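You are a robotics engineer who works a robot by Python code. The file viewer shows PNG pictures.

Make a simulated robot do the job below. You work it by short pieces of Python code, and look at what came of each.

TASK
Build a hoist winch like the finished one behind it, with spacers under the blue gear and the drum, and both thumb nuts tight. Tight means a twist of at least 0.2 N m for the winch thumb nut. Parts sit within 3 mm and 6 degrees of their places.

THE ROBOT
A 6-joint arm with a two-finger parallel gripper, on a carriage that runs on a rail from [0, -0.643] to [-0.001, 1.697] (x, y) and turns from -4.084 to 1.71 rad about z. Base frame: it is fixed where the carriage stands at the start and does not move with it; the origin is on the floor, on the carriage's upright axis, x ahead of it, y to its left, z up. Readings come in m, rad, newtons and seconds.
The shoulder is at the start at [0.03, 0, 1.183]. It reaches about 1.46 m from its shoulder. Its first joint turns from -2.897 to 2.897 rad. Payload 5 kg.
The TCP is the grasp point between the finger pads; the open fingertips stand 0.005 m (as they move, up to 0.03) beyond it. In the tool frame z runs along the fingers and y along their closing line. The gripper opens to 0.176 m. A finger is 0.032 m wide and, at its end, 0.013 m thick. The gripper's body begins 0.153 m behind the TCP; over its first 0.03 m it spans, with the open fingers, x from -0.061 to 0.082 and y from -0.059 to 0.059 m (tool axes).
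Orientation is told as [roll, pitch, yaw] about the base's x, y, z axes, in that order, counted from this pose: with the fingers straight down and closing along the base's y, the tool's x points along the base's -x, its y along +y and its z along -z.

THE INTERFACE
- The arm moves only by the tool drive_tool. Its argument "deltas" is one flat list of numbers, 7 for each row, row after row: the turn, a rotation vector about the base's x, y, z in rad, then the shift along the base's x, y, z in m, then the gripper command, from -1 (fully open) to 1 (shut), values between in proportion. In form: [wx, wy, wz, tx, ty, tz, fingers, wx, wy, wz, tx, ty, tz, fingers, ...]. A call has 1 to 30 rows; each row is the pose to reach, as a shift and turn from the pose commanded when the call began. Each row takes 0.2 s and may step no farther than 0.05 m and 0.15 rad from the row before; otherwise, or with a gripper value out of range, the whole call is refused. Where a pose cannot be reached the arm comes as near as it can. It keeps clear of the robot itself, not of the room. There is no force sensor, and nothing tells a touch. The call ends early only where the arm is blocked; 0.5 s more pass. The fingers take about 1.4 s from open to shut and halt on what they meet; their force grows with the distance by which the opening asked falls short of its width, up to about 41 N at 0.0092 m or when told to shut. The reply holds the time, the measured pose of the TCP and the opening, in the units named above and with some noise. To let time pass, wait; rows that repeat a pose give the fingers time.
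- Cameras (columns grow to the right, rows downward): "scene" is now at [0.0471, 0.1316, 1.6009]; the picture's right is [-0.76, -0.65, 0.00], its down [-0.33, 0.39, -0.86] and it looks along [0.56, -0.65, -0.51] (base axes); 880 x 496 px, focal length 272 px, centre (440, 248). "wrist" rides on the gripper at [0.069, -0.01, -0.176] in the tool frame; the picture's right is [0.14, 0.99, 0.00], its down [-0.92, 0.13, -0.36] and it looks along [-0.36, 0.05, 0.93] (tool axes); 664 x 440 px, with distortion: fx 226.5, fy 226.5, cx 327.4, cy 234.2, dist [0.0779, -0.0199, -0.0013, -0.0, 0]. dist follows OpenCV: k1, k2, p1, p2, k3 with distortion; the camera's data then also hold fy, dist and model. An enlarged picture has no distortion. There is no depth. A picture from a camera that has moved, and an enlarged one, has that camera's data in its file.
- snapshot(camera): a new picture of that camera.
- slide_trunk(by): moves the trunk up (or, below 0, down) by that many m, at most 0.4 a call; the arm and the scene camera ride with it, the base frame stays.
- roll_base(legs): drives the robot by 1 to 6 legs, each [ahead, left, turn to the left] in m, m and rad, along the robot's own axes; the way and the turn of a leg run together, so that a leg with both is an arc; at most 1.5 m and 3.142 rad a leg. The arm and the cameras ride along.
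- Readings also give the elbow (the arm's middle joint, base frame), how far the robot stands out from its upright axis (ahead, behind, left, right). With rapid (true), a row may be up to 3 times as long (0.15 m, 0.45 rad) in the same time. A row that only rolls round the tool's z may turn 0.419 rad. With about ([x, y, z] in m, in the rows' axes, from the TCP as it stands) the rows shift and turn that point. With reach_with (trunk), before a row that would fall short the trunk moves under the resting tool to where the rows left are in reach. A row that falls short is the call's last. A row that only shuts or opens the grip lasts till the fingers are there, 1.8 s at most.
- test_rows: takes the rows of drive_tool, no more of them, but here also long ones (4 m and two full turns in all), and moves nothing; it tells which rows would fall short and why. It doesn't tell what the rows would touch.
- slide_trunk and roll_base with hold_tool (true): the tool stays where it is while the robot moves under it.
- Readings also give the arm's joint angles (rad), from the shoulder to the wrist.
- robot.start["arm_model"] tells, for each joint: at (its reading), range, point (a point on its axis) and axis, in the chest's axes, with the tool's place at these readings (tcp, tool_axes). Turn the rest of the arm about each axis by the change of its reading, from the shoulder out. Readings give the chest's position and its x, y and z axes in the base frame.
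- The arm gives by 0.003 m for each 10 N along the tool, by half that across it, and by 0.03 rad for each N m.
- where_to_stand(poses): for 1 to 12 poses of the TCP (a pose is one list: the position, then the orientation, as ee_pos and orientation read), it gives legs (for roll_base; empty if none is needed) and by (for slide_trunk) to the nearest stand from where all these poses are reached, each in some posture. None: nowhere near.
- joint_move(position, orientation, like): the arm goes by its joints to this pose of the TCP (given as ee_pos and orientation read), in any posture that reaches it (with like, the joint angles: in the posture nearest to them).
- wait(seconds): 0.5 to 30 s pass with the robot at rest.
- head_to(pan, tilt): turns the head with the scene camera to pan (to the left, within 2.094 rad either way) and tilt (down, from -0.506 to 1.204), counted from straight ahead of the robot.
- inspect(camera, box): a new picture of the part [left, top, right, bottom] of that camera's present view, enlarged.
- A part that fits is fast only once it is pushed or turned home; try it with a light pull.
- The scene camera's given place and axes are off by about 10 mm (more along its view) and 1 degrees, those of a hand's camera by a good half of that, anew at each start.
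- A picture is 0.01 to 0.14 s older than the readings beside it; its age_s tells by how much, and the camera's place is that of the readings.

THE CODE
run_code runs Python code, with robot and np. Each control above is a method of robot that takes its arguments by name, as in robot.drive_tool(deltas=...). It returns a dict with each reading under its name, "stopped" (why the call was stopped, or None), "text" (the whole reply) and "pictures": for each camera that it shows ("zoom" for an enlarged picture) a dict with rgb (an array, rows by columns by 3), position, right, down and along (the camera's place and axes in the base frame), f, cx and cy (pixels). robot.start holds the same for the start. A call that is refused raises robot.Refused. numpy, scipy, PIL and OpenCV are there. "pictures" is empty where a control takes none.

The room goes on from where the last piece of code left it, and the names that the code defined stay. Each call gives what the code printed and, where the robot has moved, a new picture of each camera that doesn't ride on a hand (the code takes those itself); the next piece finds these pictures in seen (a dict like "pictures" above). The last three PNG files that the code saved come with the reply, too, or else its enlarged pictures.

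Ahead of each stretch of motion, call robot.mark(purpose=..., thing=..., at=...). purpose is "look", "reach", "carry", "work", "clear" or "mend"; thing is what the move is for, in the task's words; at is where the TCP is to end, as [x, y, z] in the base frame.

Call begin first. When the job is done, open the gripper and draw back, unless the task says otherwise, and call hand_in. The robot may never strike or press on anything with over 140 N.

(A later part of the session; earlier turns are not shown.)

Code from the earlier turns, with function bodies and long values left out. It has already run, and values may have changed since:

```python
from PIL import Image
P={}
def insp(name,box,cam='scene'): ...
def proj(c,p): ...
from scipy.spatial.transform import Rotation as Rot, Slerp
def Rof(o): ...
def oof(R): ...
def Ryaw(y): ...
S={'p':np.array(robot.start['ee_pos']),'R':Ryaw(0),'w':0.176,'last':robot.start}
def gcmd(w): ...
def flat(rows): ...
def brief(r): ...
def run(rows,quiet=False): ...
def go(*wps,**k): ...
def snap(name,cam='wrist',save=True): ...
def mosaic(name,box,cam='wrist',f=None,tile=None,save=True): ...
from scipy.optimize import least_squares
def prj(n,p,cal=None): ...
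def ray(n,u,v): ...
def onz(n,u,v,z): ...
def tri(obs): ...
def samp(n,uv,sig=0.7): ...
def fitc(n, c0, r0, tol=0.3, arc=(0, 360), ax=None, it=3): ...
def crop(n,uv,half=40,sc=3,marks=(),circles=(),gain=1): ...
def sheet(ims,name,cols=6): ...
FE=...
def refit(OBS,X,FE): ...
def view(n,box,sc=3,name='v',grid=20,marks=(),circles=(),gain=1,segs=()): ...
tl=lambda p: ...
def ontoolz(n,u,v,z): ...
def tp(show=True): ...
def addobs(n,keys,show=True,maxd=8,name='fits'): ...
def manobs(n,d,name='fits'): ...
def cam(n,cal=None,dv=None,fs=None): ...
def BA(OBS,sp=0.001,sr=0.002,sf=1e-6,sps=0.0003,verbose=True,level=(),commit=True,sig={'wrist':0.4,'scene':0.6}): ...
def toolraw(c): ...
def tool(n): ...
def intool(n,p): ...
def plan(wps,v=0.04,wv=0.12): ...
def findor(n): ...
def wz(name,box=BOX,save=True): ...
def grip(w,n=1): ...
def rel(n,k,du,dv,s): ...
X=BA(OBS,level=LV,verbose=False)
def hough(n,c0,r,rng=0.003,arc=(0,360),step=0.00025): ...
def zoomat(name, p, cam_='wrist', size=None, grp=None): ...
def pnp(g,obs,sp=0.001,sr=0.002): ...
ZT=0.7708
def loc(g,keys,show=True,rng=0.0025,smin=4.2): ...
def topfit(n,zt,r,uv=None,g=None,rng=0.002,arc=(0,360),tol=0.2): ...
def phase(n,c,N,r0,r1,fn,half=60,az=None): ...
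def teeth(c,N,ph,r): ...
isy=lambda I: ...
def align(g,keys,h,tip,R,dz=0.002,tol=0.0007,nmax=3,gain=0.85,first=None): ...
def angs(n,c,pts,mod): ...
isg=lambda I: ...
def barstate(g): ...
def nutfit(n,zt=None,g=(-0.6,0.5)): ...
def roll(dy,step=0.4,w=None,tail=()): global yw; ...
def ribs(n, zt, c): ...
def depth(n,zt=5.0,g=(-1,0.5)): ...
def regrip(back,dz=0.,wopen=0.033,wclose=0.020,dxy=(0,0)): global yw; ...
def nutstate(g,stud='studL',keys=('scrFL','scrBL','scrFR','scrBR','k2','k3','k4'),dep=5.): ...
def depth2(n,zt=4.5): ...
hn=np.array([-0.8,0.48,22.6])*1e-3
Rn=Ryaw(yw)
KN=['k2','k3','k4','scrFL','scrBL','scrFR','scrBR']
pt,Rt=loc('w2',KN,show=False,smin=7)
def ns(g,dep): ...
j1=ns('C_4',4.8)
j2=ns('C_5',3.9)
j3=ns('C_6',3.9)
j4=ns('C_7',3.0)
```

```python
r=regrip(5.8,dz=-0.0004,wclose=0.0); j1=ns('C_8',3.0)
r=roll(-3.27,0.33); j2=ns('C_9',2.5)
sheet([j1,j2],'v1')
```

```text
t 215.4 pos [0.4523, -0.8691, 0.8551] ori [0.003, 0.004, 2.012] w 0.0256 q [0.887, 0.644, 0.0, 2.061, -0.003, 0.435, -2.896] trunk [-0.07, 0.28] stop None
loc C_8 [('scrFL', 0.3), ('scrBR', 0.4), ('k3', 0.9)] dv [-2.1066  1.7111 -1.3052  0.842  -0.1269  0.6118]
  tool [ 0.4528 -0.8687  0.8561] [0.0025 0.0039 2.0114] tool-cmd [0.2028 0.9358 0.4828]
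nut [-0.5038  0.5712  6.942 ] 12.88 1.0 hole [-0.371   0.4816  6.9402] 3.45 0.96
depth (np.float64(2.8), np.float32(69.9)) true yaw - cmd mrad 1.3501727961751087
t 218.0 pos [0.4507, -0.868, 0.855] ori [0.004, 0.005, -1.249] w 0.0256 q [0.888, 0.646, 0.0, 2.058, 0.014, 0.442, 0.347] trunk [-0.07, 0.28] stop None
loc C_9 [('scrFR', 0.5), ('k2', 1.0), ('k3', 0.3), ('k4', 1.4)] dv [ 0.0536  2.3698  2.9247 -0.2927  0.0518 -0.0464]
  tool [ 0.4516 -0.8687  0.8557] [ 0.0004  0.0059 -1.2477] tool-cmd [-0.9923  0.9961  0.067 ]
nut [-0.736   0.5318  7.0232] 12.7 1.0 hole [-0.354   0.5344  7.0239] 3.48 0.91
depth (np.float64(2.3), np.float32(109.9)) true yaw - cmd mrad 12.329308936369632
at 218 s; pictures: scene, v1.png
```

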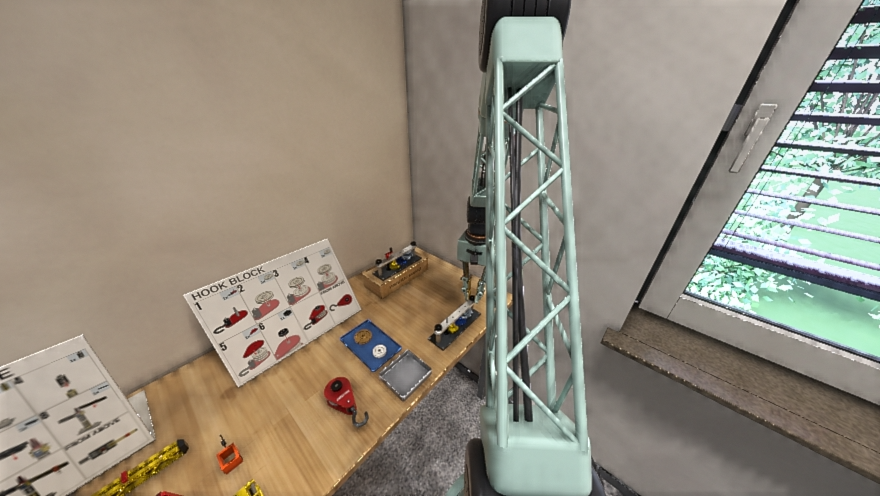

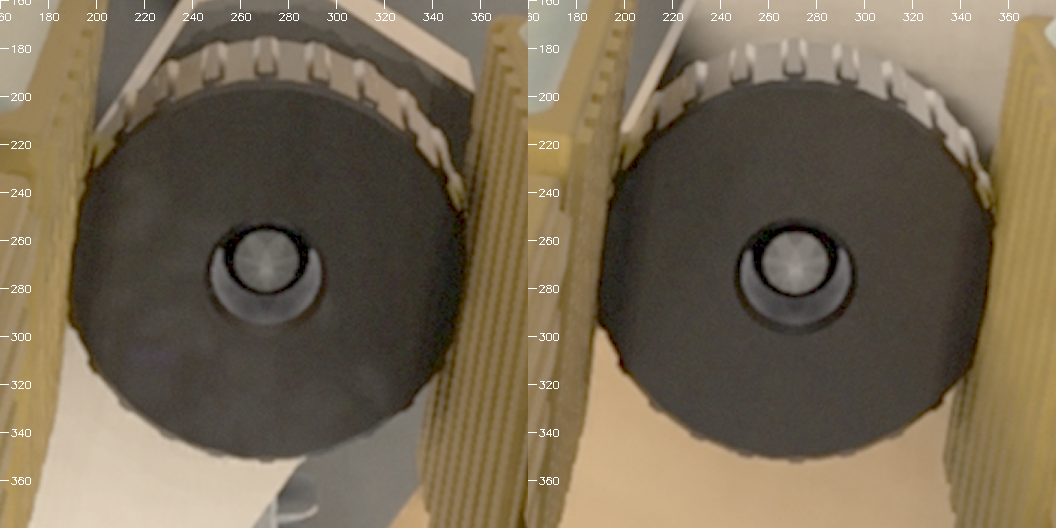

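```python
r=roll(-0.654,0.13); j3=ns('C_10',2.3)
sheet([j2,j3],'v1')
```

```text
t 219.5 pos [0.4508, -0.8684, 0.8549] ori [0.004, 0.002, -1.899] w 0.0256 q [0.888, 0.646, 0.0, 2.059, 0.007, 0.438, 1.005] trunk [-0.07, 0.28] stop None
loc C_10 [('k2', 0.3), ('k3', 0.3), ('k4', 0.3)] dv [ 0.6653 -0.0302  8.4883  0.1093  0.1495  2.2097]
  tool [ 0.452  -0.8686  0.8562] [-0.0009  0.0019 -1.8911] tool-cmd [-0.5431  1.0602  0.581 ]
nut [-0.3797  0.5935  7.738 ] 12.89 1.0 hole [-0.1674  0.5446  7.7374] 3.48 0.86
depth (np.float64(2.3), np.float32(130.2)) true yaw - cmd mrad 22.93044345836437
at 219 s; pictures: scene, v1.png
```

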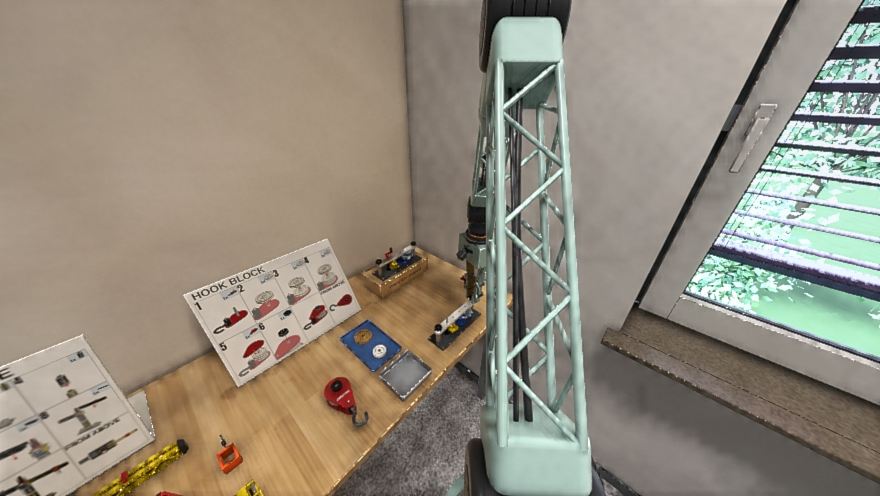

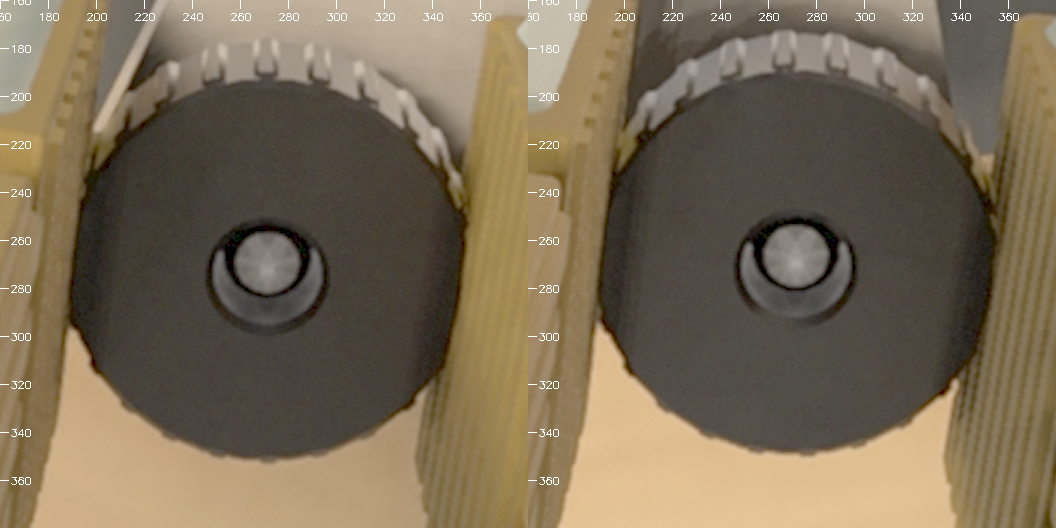

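```python
robot.mark(purpose='clear',thing='thumb nut 2',at=[float(S['p'][0]),float(S['p'][1]),0.885])
grip(0.052); j4=ns('C_11',2.3)
zoomat('cw',[0.592,-1.01,0.78],grp='C_11')
a=view('O1',[1130,710,1340,900],4,None,gain=1.5); b=view('B1',[610,1060,725,1170],6,None,gain=1.5); sheet([a,b],'v1')
a=view('Os',[260,112,325,178],11,None,gain=1.5,grid=10); u,v=prj('cw',[0.592,-1.01,0.78]); b=view('cw',[u-90,v-80,u+90,v+80],4.5,None,gain=1.5); sheet([a,b],'v2')
```

```text
t 220.2 pos [0.4501, -0.8716, 0.8564] ori [-0.001, 0.003, -1.911] w 0.0513 q [0.89, 0.644, 0.0, 2.056, 0.005, 0.442, 1.016] trunk [-0.07, 0.28] stop None
  err mm [-2.4509 -1.9148  0.8   ] mrad [ 3.1616 -0.0631  3.0015]
loc C_11 [('scrFR', 0.6), ('scrBR', 0.4), ('k2', 0.7), ('k3', 0.5), ('k4', 1.7)] dv [ 0.3091  2.5857 -1.4373  0.2019 -0.6379  0.5087]
  tool [ 0.4507 -0.8709  0.8565] [-0.0021  0.0021 -1.9139] tool-cmd [-1.8152 -1.2258  0.8512]
nut [2.5209 0.5505 8.0187] 13.0 1.0 hole [2.5178 0.5619 8.0114] 3.46 0.85
depth (np.float64(2.3), np.float32(123.8)) true yaw - cmd mrad 0.11391179529107731
at 220 s; pictures: scene, v1.png, v2.png
```

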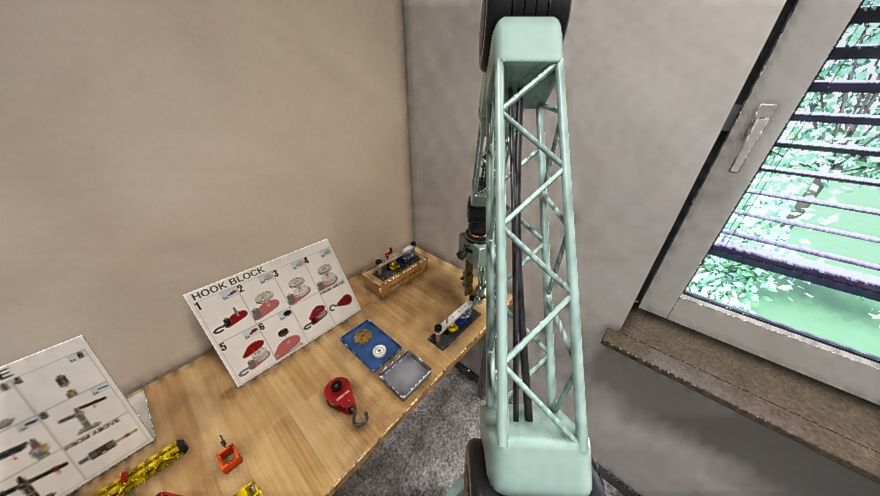

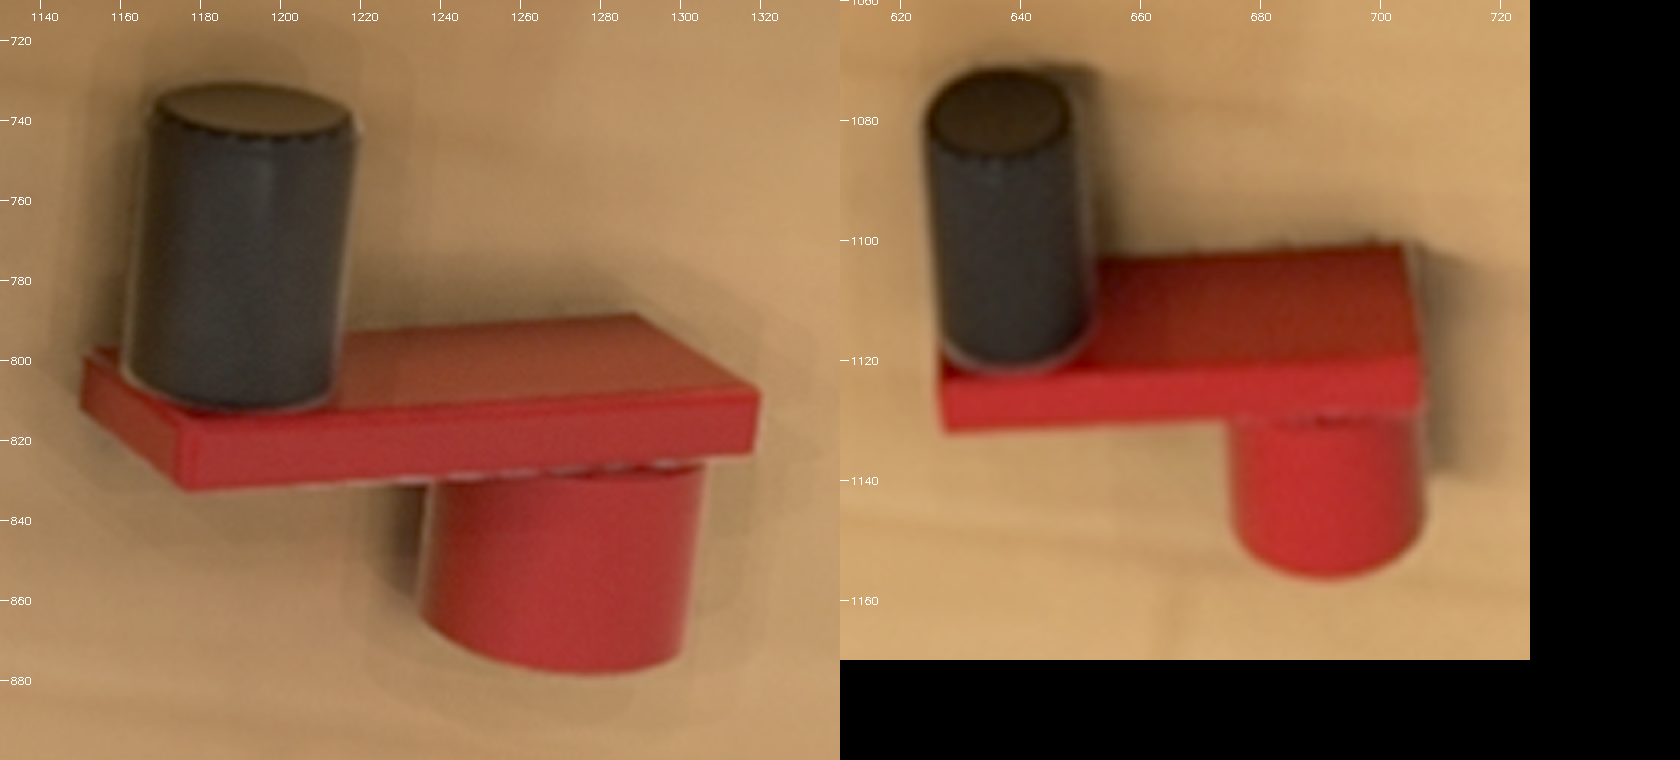

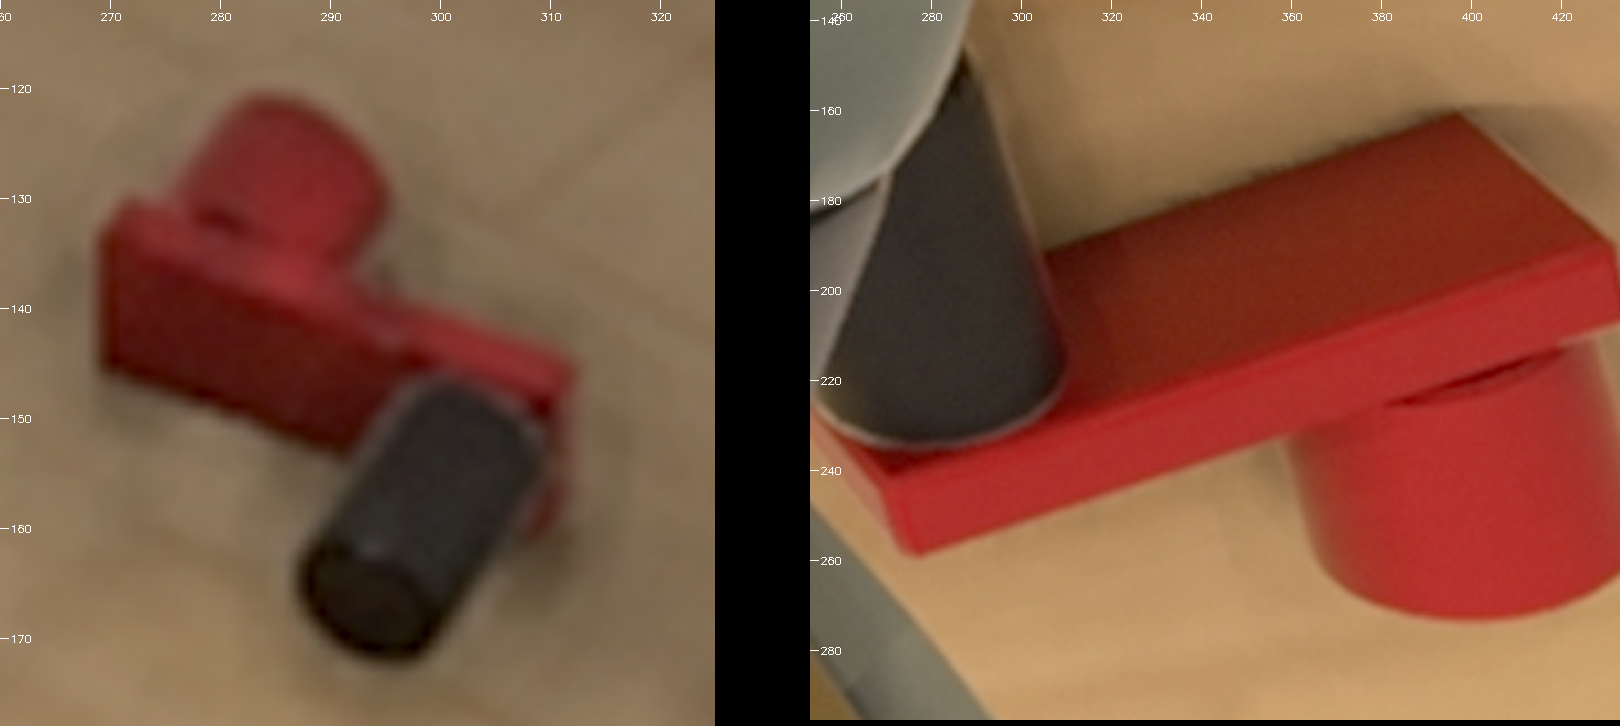

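```python
CK={'A':[('O1',1320,808),('B1',706.5,1119),('Os',269,133.5),('cw',431,190)],'B':[('O1',1318,823),('B1',707,1128),('Os',271.5,130)],
'C':[('O1',1174,816),('B1',626.5,1122.5),('cw',269,242),('Os',310,148.5)],'D':[('O1',1176,833),('B1',627,1132),('cw',276,259),('Os',312.5,145)],
'E':[('O1',1289,788),('B1',703.5,1100.5),('cw',397,160),('Os',269,146)],'H':[('O1',1193,737.5),('B1',636.5,1079),('Os',293.5,166)]}
for k,v in CK.items(): print(k,*tri(v))
print('O1 plane'); 
for k,(u,v),z in [('A',(1320,808),.7853),('B',(1318,823),.7853),('C',(1174,816),.7853),('D',(1176,833),.7853),('E',(1289,788),ZT),('F',(1151,798),ZT),('H',(1193,737.5),.778),('hubL',(1234.5,865),.778),('hubR',(1300,872),.778)]: print(k,onz('O1',u,v,z))
print('sample')
for k,v in {'handle':[('B2',653,731),('ts2',475,181),('sa',421,87)],'c1':[('B2',669,600),('ts2',437.5,218.5),('sa',379,132)],'c2':[('B2',618,593),('ts2',450,224),('sa',393,138)],'c3':[('B2',567,698),('ts2',489.5,204)]}.items(): print(k,*tri(v))
sx=np.r_[X['s2'][:2]+[0,0.0316],X['s2'][2]]; print('shaft',sx)
a=view('B2',[520,530,700,770],4,None,gain=1.5,circles=[(sx,.0043),(sx+[0,0,.008],.007),(sx+[0,0,.022],.007)]); b=view('ts2',[420,165,510,265],9,None,gain=1.4,circles=[(sx,.0043),(sx+[0,0,.008],.007),(sx+[0,0,.022],.007)]); sheet([a,b],'v1')
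```

```text
A [ 0.6081 -1.0026  0.785 ] [0.25, 0.32, 0.2, 0.59]
B [ 0.6089 -1.0064  0.7855] [0.12, 0.16, 0.22]
C [ 0.5742 -1.0101  0.7841] [0.13, 0.3, 0.38, 0.29]
D [ 0.575  -1.014   0.7853] [0.27, 0.12, 0.36, 0.28]
E [ 0.6077 -1.003   0.7727] [0.28, 0.21, 0.37, 0.38]
H [ 0.5758 -0.9913  0.7779] [0.23, 0.26, 0.36]
O1 plane
A [ 0.6081 -1.0024  0.7853]
B [ 0.6092 -1.0064  0.7853]
C [ 0.5733 -1.0096  0.7853]
D [ 0.5753 -1.014   0.7853]
E [ 0.6094 -1.0035  0.7708]
F [ 0.5751 -1.0112  0.7708]
H [ 0.5756 -0.9911  0.778 ]
hubL [ 0.5981 -1.0237  0.778 ]
hubR [ 0.6155 -1.0233  0.778 ]
sample
handle [ 0.8164 -0.7923  0.949 ] [0.26, 0.5, 0.35]
c1 [ 0.8232 -0.7637  0.9296] [0.56, 0.21, 0.77]
c2 [ 0.8125 -0.765   0.9284] [1.01, 0.92, 0.67]
c3 [ 0.8047 -0.7939  0.9352] [0.15, 0.15]
shaft [ 0.8169 -0.7705  0.9044]
at 220 s; pictures: v1.png
```

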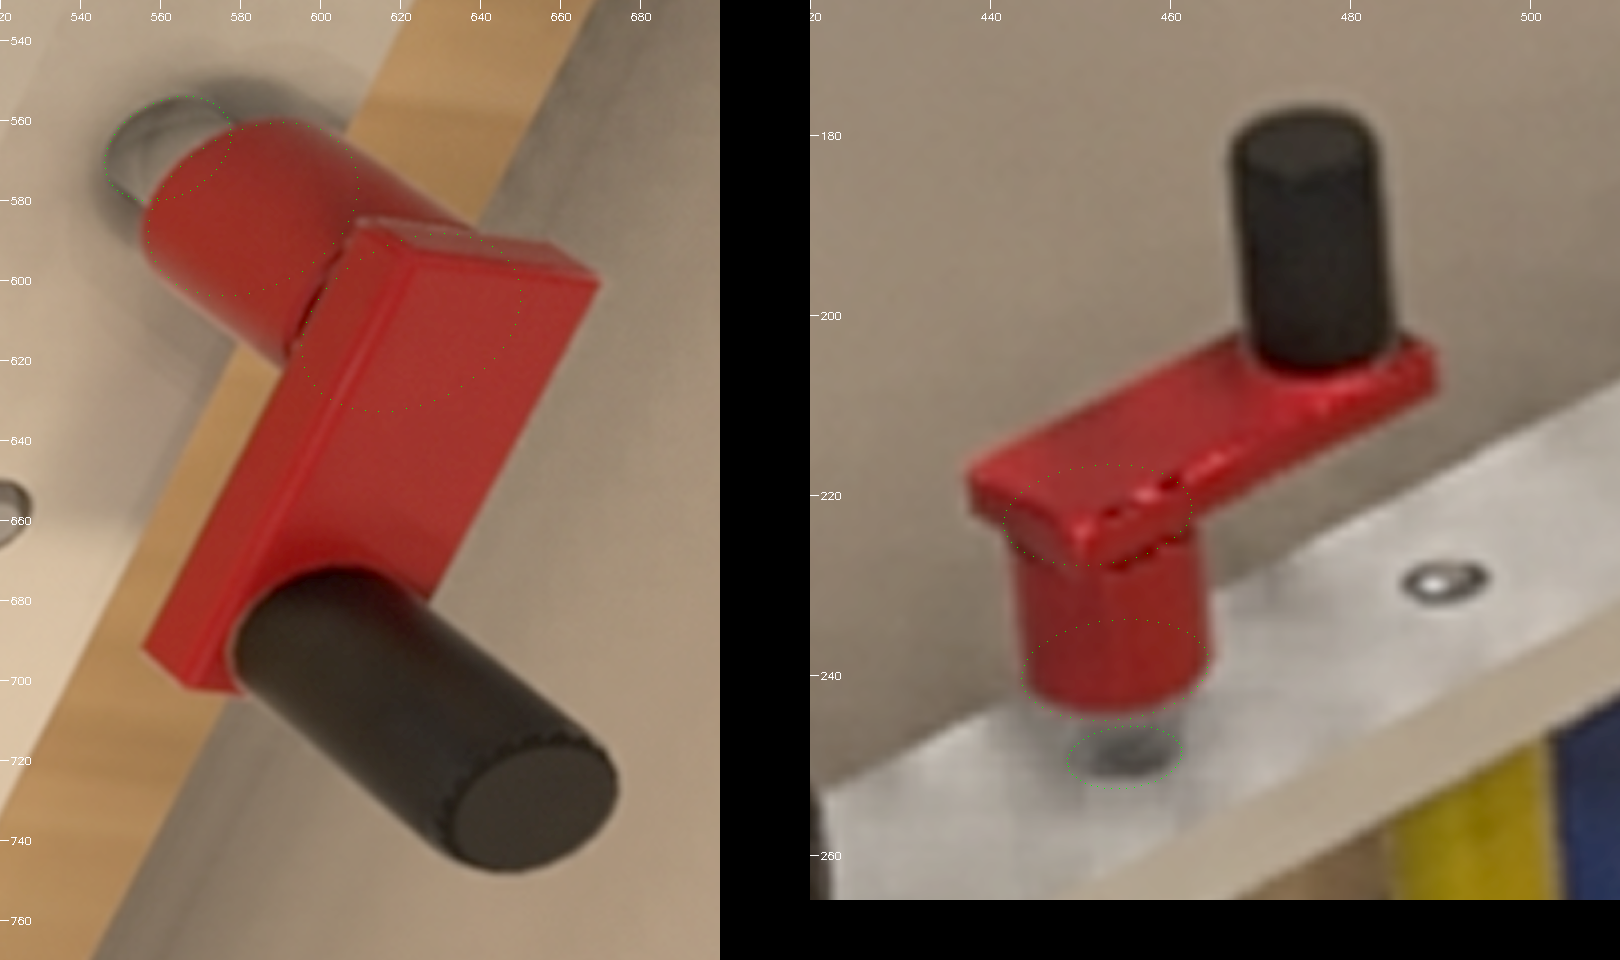

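```python
AM=robot.start['arm_model']; JI=[0,1,3,4,5,6]; CH=np.array([0,-0.3523,1.103])
def FK(q):
    R=np.array(AM['tool_axes']).T; p=np.array(AM['tcp'])
    for i,qi in list(zip(JI,q))[::-1]:
        a=np.array(AM['axis'][i]); Q=Rot.from_rotvec(a/np.linalg.norm(a)*(qi-AM['at'][i])).as_matrix(); o=np.array(AM['point'][i]); p=o+Q@(p-o); R=Q@R
    return p+CH,R
def IK(p,R,q0):
    s=least_squares(lambda q:np.r_[FK(q)[0]-p,0.3*Rot.from_matrix(FK(q)[1]@R.T).as_rotvec()],q0); return s.x,s.cost
q=np.array(S['last']['joint angles'])[JI]; print(FK(q)[0],S['p'])
ang=np.radians(12.2); cu=np.array([np.cos(ang),np.sin(ang),0]); cn=np.array([-np.sin(ang),np.cos(ang),0])
Cl=np.stack([cu,np.cross(cn,cu),cn],1); ol=np.array([0.5916,-1.0082,0.778])
Cf=np.array([[0,-1,0],[1,0,0],[0,0,1.]]); of=np.array([0.452,-0.7207-0.0105,0.8585])
th=np.radians(47); G=np.stack([[0,np.sin(th),np.cos(th)],[1,0,0],[0,np.cos(th),-np.sin(th)]],1)  # tool axes in the crank frame
apex=np.array([0.0154,0.0005,0.0175]); gp=np.array([0,0.0072-0.0028,0.0005])-G@apex
Rk=Cl@G; pk=ol+Cl@gp; Rf=Cf@G; pf=of+Cf@gp; print(pk,oof(Rk),pf,oof(Rf),np.linalg.det(G))
def slerp(A,B,t): return Rot.from_rotvec(Rot.from_matrix(B@A.T).as_rotvec()*t).as_matrix()@A
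p0=S['p'].copy(); R0c=S['R']; pre=pk-Rk[:,2]*0.022+[0,0,0.012]
W1=[([p0[0],p0[1],0.885],None,None,0.015),([0.49,-0.89,0.905],slerp(R0c,Rk,0.2),None,0.035),([0.565,-0.95,0.885],slerp(R0c,Rk,0.72),None,0.035),(pre+[0,0.01,0.025],Rk,None,0.03),(pre,Rk,None,0.012)]
rows=plan(W1,wv=0.1); print(len(rows),robot.test_rows(deltas=flat(rows))['text'])
sv=dict(S); S['p'],S['R']=pk,Rk
W2=[(pk+[0,0,0.03],None,None,0.015),([0.58,-0.95,0.89],slerp(Rk,Rf,0.2),None,0.035),([0.52,-0.80,0.925],slerp(Rk,Rf,0.75),None,0.035),(pf+[0.005,-0.005,0.045],Rf,None,0.03),(pf+[0,0,0.018],Rf,None,0.01)]
rows2=plan(W2,wv=0.12); S.update(sv)
for p,R,w in rows+rows2:
    q,c=IK(p,R,q); print(p,q.round(2),round(c,8))
```

```text
[ 0.4507 -0.8706  0.8563] [ 0.4526 -0.8697  0.8556]
[ 0.5905 -1.0056  0.7968] [-0.     -0.8203 -1.3579] [ 0.4708 -0.7317  0.8613] [0.     0.7505 0.    ] 1.0
16 every row is in reach
[ 0.4526 -0.8697  0.8703] [0.89 0.62 2.05 0.   0.47 1.03] 0.0
[ 0.4526 -0.8697  0.885 ] [0.89 0.61 2.05 0.   0.49 1.03] 0.0
[ 0.4713 -0.8798  0.895 ] [ 0.85  0.59  2.04 -0.13  0.45  1.13] 0.0
[ 0.49  -0.89   0.905] [ 0.81  0.58  2.04 -0.29  0.41  1.26] 0.0
[ 0.5025 -0.9     0.9017] [ 0.78  0.59  2.05 -0.48  0.37  1.42] 0.0
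[ 0.515  -0.91    0.8983] [ 0.76  0.6   2.06 -0.71  0.33  1.62] 0.0
[ 0.5275 -0.92    0.895 ] [ 0.74  0.62  2.07 -0.99  0.32  1.86] 0.0
[ 0.54   -0.93    0.8917] [ 0.71  0.63  2.07 -1.27  0.33  2.11] 0.0
[ 0.5525 -0.94    0.8883] [ 0.7   0.65  2.08 -1.54  0.36  2.34] 0.0
[ 0.565 -0.95   0.885] [ 0.68  0.68  2.09 -1.75  0.4   2.52] 0.0
[ 0.5724 -0.9599  0.8729] [ 0.67  0.71  2.11 -1.98  0.48  2.71] 0.0
[ 0.5797 -0.9699  0.8609] [ 0.66  0.75  2.12 -2.15  0.57  2.84] 0.0
[ 0.5871 -0.9798  0.8488] [ 0.66  0.79  2.13 -2.28  0.67  2.92] 0.0
[ 0.5871 -0.9832  0.8405] [ 0.66  0.81  2.13 -2.29  0.67  2.93] 0.0
[ 0.5871 -0.9865  0.8321] [ 0.66  0.82  2.12 -2.3   0.68  2.94] 0.0
[ 0.5871 -0.9898  0.8238] [ 0.67  0.84  2.12 -2.31  0.68  2.95] 0.0
[ 0.5905 -1.0056  0.8118] [ 0.68  0.86  2.09 -2.33  0.68  2.95] 0.0
[ 0.5905 -1.0056  0.8268] [ 0.68  0.84  2.09 -2.31  0.66  2.92] 0.0
[ 0.5879 -0.9917  0.8426] [ 0.69  0.79  2.09 -2.23  0.57  2.77] 0.0
[ 0.5853 -0.9778  0.8584] [ 0.68  0.75  2.08 -2.1   0.48  2.56] 0.0
[ 0.5826 -0.9639  0.8742] [ 0.68  0.71  2.07 -1.91  0.41  2.29] 0.0
[ 0.58 -0.95  0.89] [ 0.68  0.67  2.05 -1.63  0.36  1.94] 0.0
[ 0.574  -0.935   0.8935] [ 0.68  0.66  2.04 -1.34  0.35  1.58] 0.0
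[ 0.568 -0.92   0.897] [ 0.68  0.64  2.02 -1.06  0.37  1.23] 0.0
[ 0.562  -0.905   0.9005] [ 0.67  0.64  1.99 -0.83  0.42  0.93] 0.0
[ 0.556 -0.89   0.904] [ 0.67  0.63  1.97 -0.67  0.49  0.7 ] 0.0
[ 0.55   -0.875   0.9075] [ 0.66  0.63  1.94 -0.56  0.57  0.53] 0.0
[ 0.544 -0.86   0.911] [ 0.65  0.64  1.92 -0.49  0.66  0.39] 0.0
[ 0.538  -0.845   0.9145] [ 0.64  0.65  1.89 -0.43  0.74  0.27] 0.0
[ 0.532 -0.83   0.918] [ 0.62  0.66  1.87 -0.4   0.83  0.17] 0.0
[ 0.526  -0.815   0.9215] [ 0.61  0.67  1.85 -0.37  0.91  0.09] 0.0
[ 0.52  -0.8    0.925] [ 0.59  0.68  1.83 -0.36  0.99  0.01] 0.0
[ 0.5112 -0.7873  0.9213] [ 0.58  0.7   1.82 -0.35  1.05 -0.06] 0.0
[ 0.5023 -0.7747  0.9175] [ 0.57  0.72  1.81 -0.35  1.1  -0.11] 0.0
[ 0.4935 -0.762   0.9138] [ 0.55  0.74  1.81 -0.35  1.15 -0.17] 0.0
[ 0.4846 -0.7494  0.91  ] [ 0.54  0.77  1.81 -0.36  1.2  -0.22] 0.0
[ 0.4758 -0.7367  0.9063] [ 0.52  0.79  1.81 -0.36  1.25 -0.27] 0.0
[ 0.4741 -0.735   0.8973] [ 0.52  0.8   1.81 -0.37  1.23 -0.27] 0.0
[ 0.4725 -0.7334  0.8883] [ 0.52  0.81  1.82 -0.37  1.22 -0.26] 0.0
[ 0.4708 -0.7317  0.8793] [ 0.52  0.82  1.83 -0.37  1.2  -0.26] 0.0
at 220 s; pictures: scene
```

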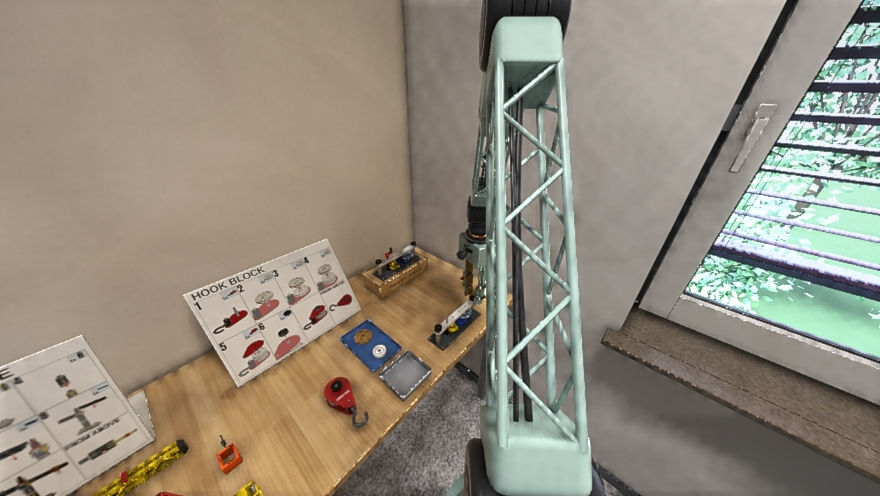

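```python
import inspect as _i
print(S)
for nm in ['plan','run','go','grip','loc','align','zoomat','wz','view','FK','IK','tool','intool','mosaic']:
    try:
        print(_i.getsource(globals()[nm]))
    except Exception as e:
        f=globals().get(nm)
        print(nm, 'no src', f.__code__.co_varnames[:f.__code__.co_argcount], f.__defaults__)
print('W1');
for w in W1: print(np.round(w[0],4), np.round(oof(w[1]),3), w[2:])
print('W2');
for w in W2: print(np.round(w[0],4), np.round(oof(w[1]),3), w[2:])
print(G,gp,pk,pf,ol,of)
print(Cl,Cf)
```

```text
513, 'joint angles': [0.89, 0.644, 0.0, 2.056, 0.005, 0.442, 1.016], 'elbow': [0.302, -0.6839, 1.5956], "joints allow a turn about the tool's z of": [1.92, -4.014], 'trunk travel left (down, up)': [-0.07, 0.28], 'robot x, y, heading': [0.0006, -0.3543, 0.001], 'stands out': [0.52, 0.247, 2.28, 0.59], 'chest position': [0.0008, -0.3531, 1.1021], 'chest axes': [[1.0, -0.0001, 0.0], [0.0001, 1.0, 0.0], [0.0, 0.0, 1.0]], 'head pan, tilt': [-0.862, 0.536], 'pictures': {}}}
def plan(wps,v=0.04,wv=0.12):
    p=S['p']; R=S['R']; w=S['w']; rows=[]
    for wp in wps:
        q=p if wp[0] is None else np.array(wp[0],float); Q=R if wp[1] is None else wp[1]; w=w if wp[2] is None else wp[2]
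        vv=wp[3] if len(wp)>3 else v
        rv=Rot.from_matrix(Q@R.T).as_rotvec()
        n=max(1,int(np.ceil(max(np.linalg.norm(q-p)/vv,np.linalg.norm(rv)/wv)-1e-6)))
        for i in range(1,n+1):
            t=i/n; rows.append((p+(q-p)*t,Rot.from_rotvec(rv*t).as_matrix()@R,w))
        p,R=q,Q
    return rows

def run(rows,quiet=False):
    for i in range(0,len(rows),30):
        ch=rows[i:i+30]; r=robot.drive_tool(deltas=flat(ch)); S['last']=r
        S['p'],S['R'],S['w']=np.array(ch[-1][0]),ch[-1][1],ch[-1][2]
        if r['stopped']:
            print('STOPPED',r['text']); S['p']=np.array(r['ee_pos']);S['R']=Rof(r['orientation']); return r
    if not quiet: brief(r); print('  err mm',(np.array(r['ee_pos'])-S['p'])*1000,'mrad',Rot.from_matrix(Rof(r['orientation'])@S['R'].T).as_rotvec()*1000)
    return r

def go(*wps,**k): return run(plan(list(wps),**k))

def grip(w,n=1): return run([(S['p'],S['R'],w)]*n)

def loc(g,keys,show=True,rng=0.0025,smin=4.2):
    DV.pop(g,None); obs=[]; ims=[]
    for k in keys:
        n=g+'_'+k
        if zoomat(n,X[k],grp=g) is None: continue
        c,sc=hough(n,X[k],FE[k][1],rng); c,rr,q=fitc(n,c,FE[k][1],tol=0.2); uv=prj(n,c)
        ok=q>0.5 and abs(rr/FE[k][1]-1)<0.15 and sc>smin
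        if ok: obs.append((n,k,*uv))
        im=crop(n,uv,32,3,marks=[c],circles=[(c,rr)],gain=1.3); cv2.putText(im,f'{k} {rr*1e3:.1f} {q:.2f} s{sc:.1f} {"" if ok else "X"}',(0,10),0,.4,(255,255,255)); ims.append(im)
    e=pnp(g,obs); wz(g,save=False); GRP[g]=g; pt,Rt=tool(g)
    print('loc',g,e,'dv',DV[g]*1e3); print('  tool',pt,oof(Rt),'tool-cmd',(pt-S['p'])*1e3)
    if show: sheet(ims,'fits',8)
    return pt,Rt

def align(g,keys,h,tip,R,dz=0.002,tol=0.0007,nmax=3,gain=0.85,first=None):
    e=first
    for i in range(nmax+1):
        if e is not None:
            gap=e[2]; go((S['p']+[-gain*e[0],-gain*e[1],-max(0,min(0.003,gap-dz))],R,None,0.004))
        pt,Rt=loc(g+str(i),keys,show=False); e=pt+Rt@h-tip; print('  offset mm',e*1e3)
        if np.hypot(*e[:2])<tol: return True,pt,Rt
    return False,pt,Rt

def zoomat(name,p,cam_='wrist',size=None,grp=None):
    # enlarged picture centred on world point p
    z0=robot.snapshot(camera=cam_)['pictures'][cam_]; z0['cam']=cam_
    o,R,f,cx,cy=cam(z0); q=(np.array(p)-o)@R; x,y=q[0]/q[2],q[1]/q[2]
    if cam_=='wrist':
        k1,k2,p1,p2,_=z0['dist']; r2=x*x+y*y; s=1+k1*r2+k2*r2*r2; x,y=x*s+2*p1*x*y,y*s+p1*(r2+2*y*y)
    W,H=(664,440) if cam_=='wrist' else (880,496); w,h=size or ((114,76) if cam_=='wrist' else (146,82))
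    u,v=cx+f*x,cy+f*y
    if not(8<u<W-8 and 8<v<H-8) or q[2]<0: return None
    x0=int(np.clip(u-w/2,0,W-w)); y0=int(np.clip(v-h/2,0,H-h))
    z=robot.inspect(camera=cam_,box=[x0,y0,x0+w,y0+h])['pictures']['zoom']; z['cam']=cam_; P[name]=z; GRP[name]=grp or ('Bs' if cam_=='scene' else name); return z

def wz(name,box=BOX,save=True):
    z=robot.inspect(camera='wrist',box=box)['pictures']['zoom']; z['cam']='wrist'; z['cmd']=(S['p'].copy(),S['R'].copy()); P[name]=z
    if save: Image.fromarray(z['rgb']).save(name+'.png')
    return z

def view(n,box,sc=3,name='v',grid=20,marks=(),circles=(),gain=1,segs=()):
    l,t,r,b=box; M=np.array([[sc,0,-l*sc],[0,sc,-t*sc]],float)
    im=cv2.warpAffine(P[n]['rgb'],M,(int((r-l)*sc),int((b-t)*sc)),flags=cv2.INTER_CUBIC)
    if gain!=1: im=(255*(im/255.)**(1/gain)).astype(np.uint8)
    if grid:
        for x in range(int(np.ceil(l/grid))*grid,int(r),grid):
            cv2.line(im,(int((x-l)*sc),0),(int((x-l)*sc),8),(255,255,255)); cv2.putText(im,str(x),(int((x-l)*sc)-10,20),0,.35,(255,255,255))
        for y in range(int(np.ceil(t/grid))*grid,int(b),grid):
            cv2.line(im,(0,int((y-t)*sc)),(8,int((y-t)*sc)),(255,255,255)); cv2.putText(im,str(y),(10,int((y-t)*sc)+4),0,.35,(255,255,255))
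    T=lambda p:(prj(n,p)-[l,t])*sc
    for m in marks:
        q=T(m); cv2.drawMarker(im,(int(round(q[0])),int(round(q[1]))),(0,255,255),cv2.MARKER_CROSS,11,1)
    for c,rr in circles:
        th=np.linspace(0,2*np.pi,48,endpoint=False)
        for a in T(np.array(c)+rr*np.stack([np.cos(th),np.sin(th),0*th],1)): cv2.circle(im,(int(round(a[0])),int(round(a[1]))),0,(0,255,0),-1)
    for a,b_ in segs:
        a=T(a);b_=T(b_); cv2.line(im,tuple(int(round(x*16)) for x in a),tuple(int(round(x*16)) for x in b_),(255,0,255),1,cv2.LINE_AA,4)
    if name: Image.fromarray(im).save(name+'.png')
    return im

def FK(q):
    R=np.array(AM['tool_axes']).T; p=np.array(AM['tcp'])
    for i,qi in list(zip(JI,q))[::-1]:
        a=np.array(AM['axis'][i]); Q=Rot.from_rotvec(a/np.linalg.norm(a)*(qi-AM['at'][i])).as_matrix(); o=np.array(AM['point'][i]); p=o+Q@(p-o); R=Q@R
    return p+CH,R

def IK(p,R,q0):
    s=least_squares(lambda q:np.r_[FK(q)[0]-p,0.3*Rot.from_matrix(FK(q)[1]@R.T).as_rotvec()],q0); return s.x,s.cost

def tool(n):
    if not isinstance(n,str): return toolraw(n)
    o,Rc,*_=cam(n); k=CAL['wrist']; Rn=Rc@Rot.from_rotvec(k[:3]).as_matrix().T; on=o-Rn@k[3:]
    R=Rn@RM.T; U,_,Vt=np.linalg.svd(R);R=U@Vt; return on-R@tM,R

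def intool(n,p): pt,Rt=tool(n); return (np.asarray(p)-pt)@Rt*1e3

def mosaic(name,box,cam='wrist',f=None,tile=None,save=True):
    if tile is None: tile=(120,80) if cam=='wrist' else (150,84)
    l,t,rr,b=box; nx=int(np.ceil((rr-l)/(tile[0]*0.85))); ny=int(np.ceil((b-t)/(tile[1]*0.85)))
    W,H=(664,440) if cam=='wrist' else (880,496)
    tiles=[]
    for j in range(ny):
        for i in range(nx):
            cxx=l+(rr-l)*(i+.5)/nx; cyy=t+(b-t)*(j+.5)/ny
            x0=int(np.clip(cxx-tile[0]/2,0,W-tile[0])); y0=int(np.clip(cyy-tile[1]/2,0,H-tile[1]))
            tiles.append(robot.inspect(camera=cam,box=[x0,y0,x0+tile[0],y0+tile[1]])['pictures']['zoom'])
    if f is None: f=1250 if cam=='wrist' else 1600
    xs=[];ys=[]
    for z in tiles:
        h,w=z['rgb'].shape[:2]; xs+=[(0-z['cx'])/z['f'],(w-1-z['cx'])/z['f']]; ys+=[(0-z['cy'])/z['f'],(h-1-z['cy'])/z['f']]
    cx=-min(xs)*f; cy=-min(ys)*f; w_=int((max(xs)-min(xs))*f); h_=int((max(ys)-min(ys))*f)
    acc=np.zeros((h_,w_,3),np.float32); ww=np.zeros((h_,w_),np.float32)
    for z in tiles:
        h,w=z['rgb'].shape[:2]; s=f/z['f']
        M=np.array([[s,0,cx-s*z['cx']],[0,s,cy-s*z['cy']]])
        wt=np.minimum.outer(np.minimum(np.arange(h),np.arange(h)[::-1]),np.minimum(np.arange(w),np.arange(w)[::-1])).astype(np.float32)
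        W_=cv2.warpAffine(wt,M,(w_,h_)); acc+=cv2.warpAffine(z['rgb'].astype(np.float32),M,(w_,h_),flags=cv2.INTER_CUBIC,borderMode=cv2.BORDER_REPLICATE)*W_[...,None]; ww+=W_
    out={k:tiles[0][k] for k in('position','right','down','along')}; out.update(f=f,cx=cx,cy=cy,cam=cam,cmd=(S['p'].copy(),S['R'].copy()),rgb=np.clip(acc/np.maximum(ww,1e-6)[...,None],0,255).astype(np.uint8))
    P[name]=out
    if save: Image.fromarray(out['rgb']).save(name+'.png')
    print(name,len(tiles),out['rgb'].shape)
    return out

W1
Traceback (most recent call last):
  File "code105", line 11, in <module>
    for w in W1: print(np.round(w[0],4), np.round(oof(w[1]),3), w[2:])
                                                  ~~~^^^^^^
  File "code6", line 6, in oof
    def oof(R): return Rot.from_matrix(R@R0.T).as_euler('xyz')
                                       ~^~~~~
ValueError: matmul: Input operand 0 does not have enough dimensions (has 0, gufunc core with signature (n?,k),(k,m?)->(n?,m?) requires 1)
at 220 s; pictures: none, as the robot has not moved
```

```python
np.set_printoptions(precision=4,suppress=True)
print(S['p'],S['w'])
for nm,W in (('W1',W1),('W2',W2)):
    print(nm)
    for w in W: print(None if w[0] is None else np.round(w[0],4), None if w[1] is None else np.round(oof(w[1]),3), w[2:])
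print('G',G,'gp',gp,'pk',pk,'pf',pf,'ol',ol,'of',of,'pre',pre)
print(Cl,Cf)
print(Rk,Rf)
print(X.keys(),FE.keys())
z=robot.snapshot(camera='scene')['pictures']['scene']; Image.fromarray(z['rgb']).save('sc.png')
z=robot.snapshot(camera='wrist')['pictures']['wrist']; Image.fromarray(z['rgb']).save('wr.png')
z=zoomat('crk_s',ol,'scene'); 
if z is not None: Image.fromarray(z['rgb']).save('crk_s.png')
```

```text
[ 0.4526 -0.8697  0.8556] 0.052
W1
[ 0.4526 -0.8697  0.885 ] None (None, 0.015)
[ 0.49  -0.89   0.905] [ 0.037 -0.162 -1.812] (None, 0.035)
[ 0.565 -0.95   0.885] [ 0.056 -0.592 -1.542] (None, 0.035)
[ 0.5871 -0.9798  0.8488] [-0.    -0.82  -1.358] (None, 0.03)
[ 0.5871 -0.9898  0.8238] [-0.    -0.82  -1.358] (None, 0.012)
W2
[ 0.5905 -1.0056  0.8268] None (None, 0.015)
[ 0.58 -0.95  0.89] [-0.207 -0.527 -1.015] (None, 0.035)
[ 0.52  -0.8    0.925] [-0.228  0.379 -0.391] (None, 0.035)
[ 0.4758 -0.7367  0.9063] [0.   0.75 0.  ] (None, 0.03)
[ 0.4708 -0.7317  0.8793] [0.   0.75 0.  ] (None, 0.01)
G [[ 0.      1.      0.    ]
 [ 0.7314  0.      0.682 ]
 [ 0.682   0.     -0.7314]] gp [-0.0005 -0.0188  0.0028] pk [ 0.5905 -1.0056  0.7968] pf [ 0.4708 -0.7317  0.8613] ol [ 0.5916 -1.0082  0.778 ] of [ 0.452  -0.7312  0.8585] pre [ 0.5871 -0.9898  0.8238]
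[[ 0.9774  0.     -0.2113]
 [ 0.2113  0.      0.9774]
 [ 0.     -1.      0.    ]] [[ 0. -1.  0.]
 [ 1.  0.  0.]
 [ 0.  0.  1.]]
[[-0.1441  0.9774  0.1546]
 [ 0.6666  0.2113 -0.7148]
 [-0.7314  0.     -0.682 ]] [[-0.7314  0.     -0.682 ]
 [ 0.      1.      0.    ]
 [ 0.682   0.     -0.7314]]
dict_keys(['scrFL', 'scrBL', 'scrFR', 'scrBR', 'yel', 'blue', 'drum', 'gr', 'b0', 'b1', 'b2', 'b3', 'b4', 'b5', 'sFL', 'sBL', 's2', 's3', 's4', 'studL', 'stub', 'or2', 'nut1', 'ax1', 'ax2', 'ax3', 'studR', 'k2', 'k3', 'k4']) dict_keys(['scrFL', 'scrBL', 'scrFR', 'scrBR', 'yel', 'blue', 'drum', 'or', 'gr', 'b0', 'b1', 'b2', 'b3', 'b4', 'b5', 'sFL', 'sBL', 's2', 's3', 's4', 'ax1', 'ax2', 'ax3', 'studR', 'stub', 'studL', 'k2', 'k3', 'k4'])
at 220 s; pictures: sc.png, wr.png, crk_s.png
```

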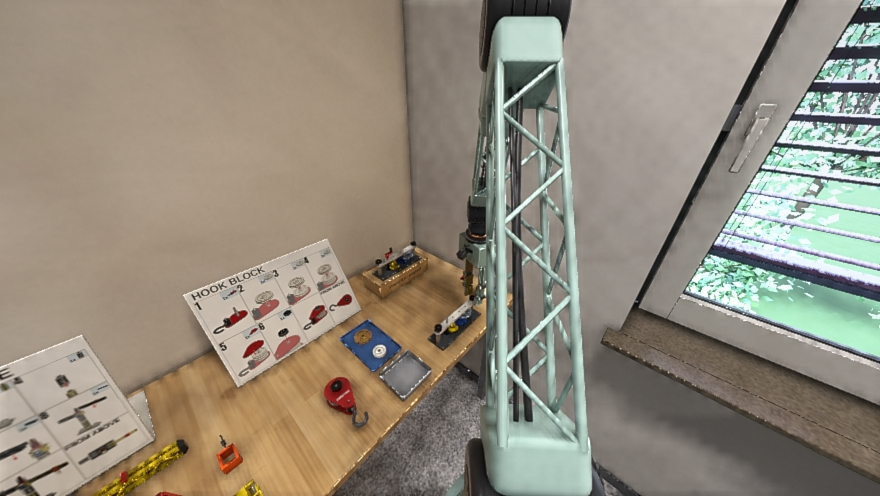

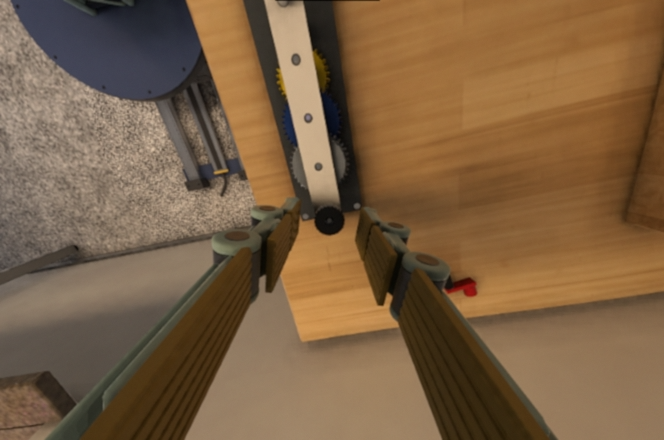

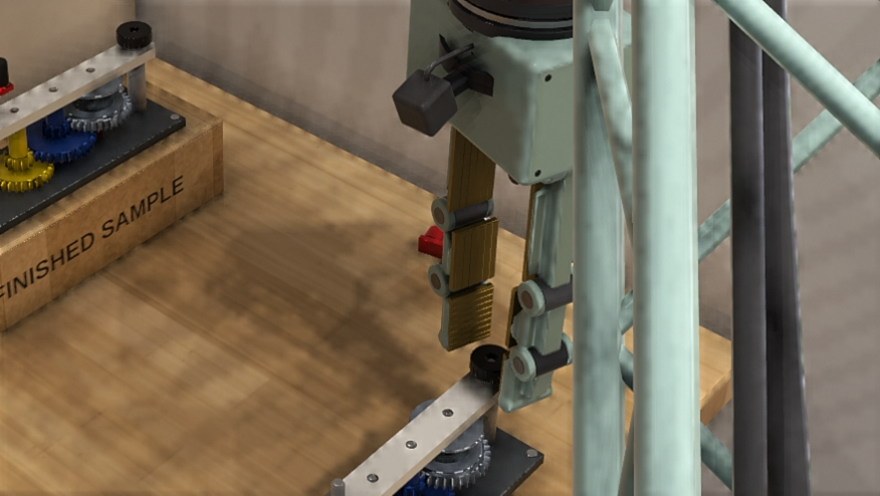

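```python
z=robot.inspect(camera='scene',box=[360,232,430,282])['pictures']['zoom']; Image.fromarray(z['rgb']).save('samp.png')
z=zoomat('crk_w',ol,'wrist'); Image.fromarray(z['rgb']).save('crk_w.png')
print([k for k in P.keys() if 'cr' in k and 'scr' not in k])
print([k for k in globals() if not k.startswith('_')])
```

```text
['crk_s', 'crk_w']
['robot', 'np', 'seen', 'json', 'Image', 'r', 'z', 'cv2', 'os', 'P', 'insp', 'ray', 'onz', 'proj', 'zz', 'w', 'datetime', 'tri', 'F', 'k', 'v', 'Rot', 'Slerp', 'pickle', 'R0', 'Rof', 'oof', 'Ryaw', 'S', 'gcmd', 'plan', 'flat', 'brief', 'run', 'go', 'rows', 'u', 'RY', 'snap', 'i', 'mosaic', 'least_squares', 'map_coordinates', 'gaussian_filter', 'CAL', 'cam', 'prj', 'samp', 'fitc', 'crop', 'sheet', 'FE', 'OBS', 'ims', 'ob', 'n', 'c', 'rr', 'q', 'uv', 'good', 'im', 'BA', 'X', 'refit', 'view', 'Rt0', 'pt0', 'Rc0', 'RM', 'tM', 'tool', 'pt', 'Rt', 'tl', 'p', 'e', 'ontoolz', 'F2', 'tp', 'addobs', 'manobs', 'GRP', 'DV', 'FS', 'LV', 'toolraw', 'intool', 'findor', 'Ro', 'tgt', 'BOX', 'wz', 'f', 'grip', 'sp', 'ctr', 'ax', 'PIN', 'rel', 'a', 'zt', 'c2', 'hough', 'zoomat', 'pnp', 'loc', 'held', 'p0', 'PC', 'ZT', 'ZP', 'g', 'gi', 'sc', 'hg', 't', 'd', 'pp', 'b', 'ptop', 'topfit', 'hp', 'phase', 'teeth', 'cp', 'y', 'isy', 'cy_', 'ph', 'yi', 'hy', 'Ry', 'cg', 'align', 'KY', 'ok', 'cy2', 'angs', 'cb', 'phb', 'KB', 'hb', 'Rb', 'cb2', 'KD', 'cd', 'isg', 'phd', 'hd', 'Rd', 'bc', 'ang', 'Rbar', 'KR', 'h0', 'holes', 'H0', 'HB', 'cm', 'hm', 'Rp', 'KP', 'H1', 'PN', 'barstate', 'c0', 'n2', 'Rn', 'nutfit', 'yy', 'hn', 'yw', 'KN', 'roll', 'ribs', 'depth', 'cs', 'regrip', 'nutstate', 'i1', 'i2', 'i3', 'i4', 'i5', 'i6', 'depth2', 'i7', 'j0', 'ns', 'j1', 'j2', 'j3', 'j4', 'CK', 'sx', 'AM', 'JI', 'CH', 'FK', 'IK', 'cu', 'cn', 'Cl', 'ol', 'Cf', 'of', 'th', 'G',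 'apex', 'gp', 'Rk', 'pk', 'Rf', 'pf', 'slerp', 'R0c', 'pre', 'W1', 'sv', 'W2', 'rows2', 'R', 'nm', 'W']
at 220 s; pictures: samp.png, crk_w.png
```

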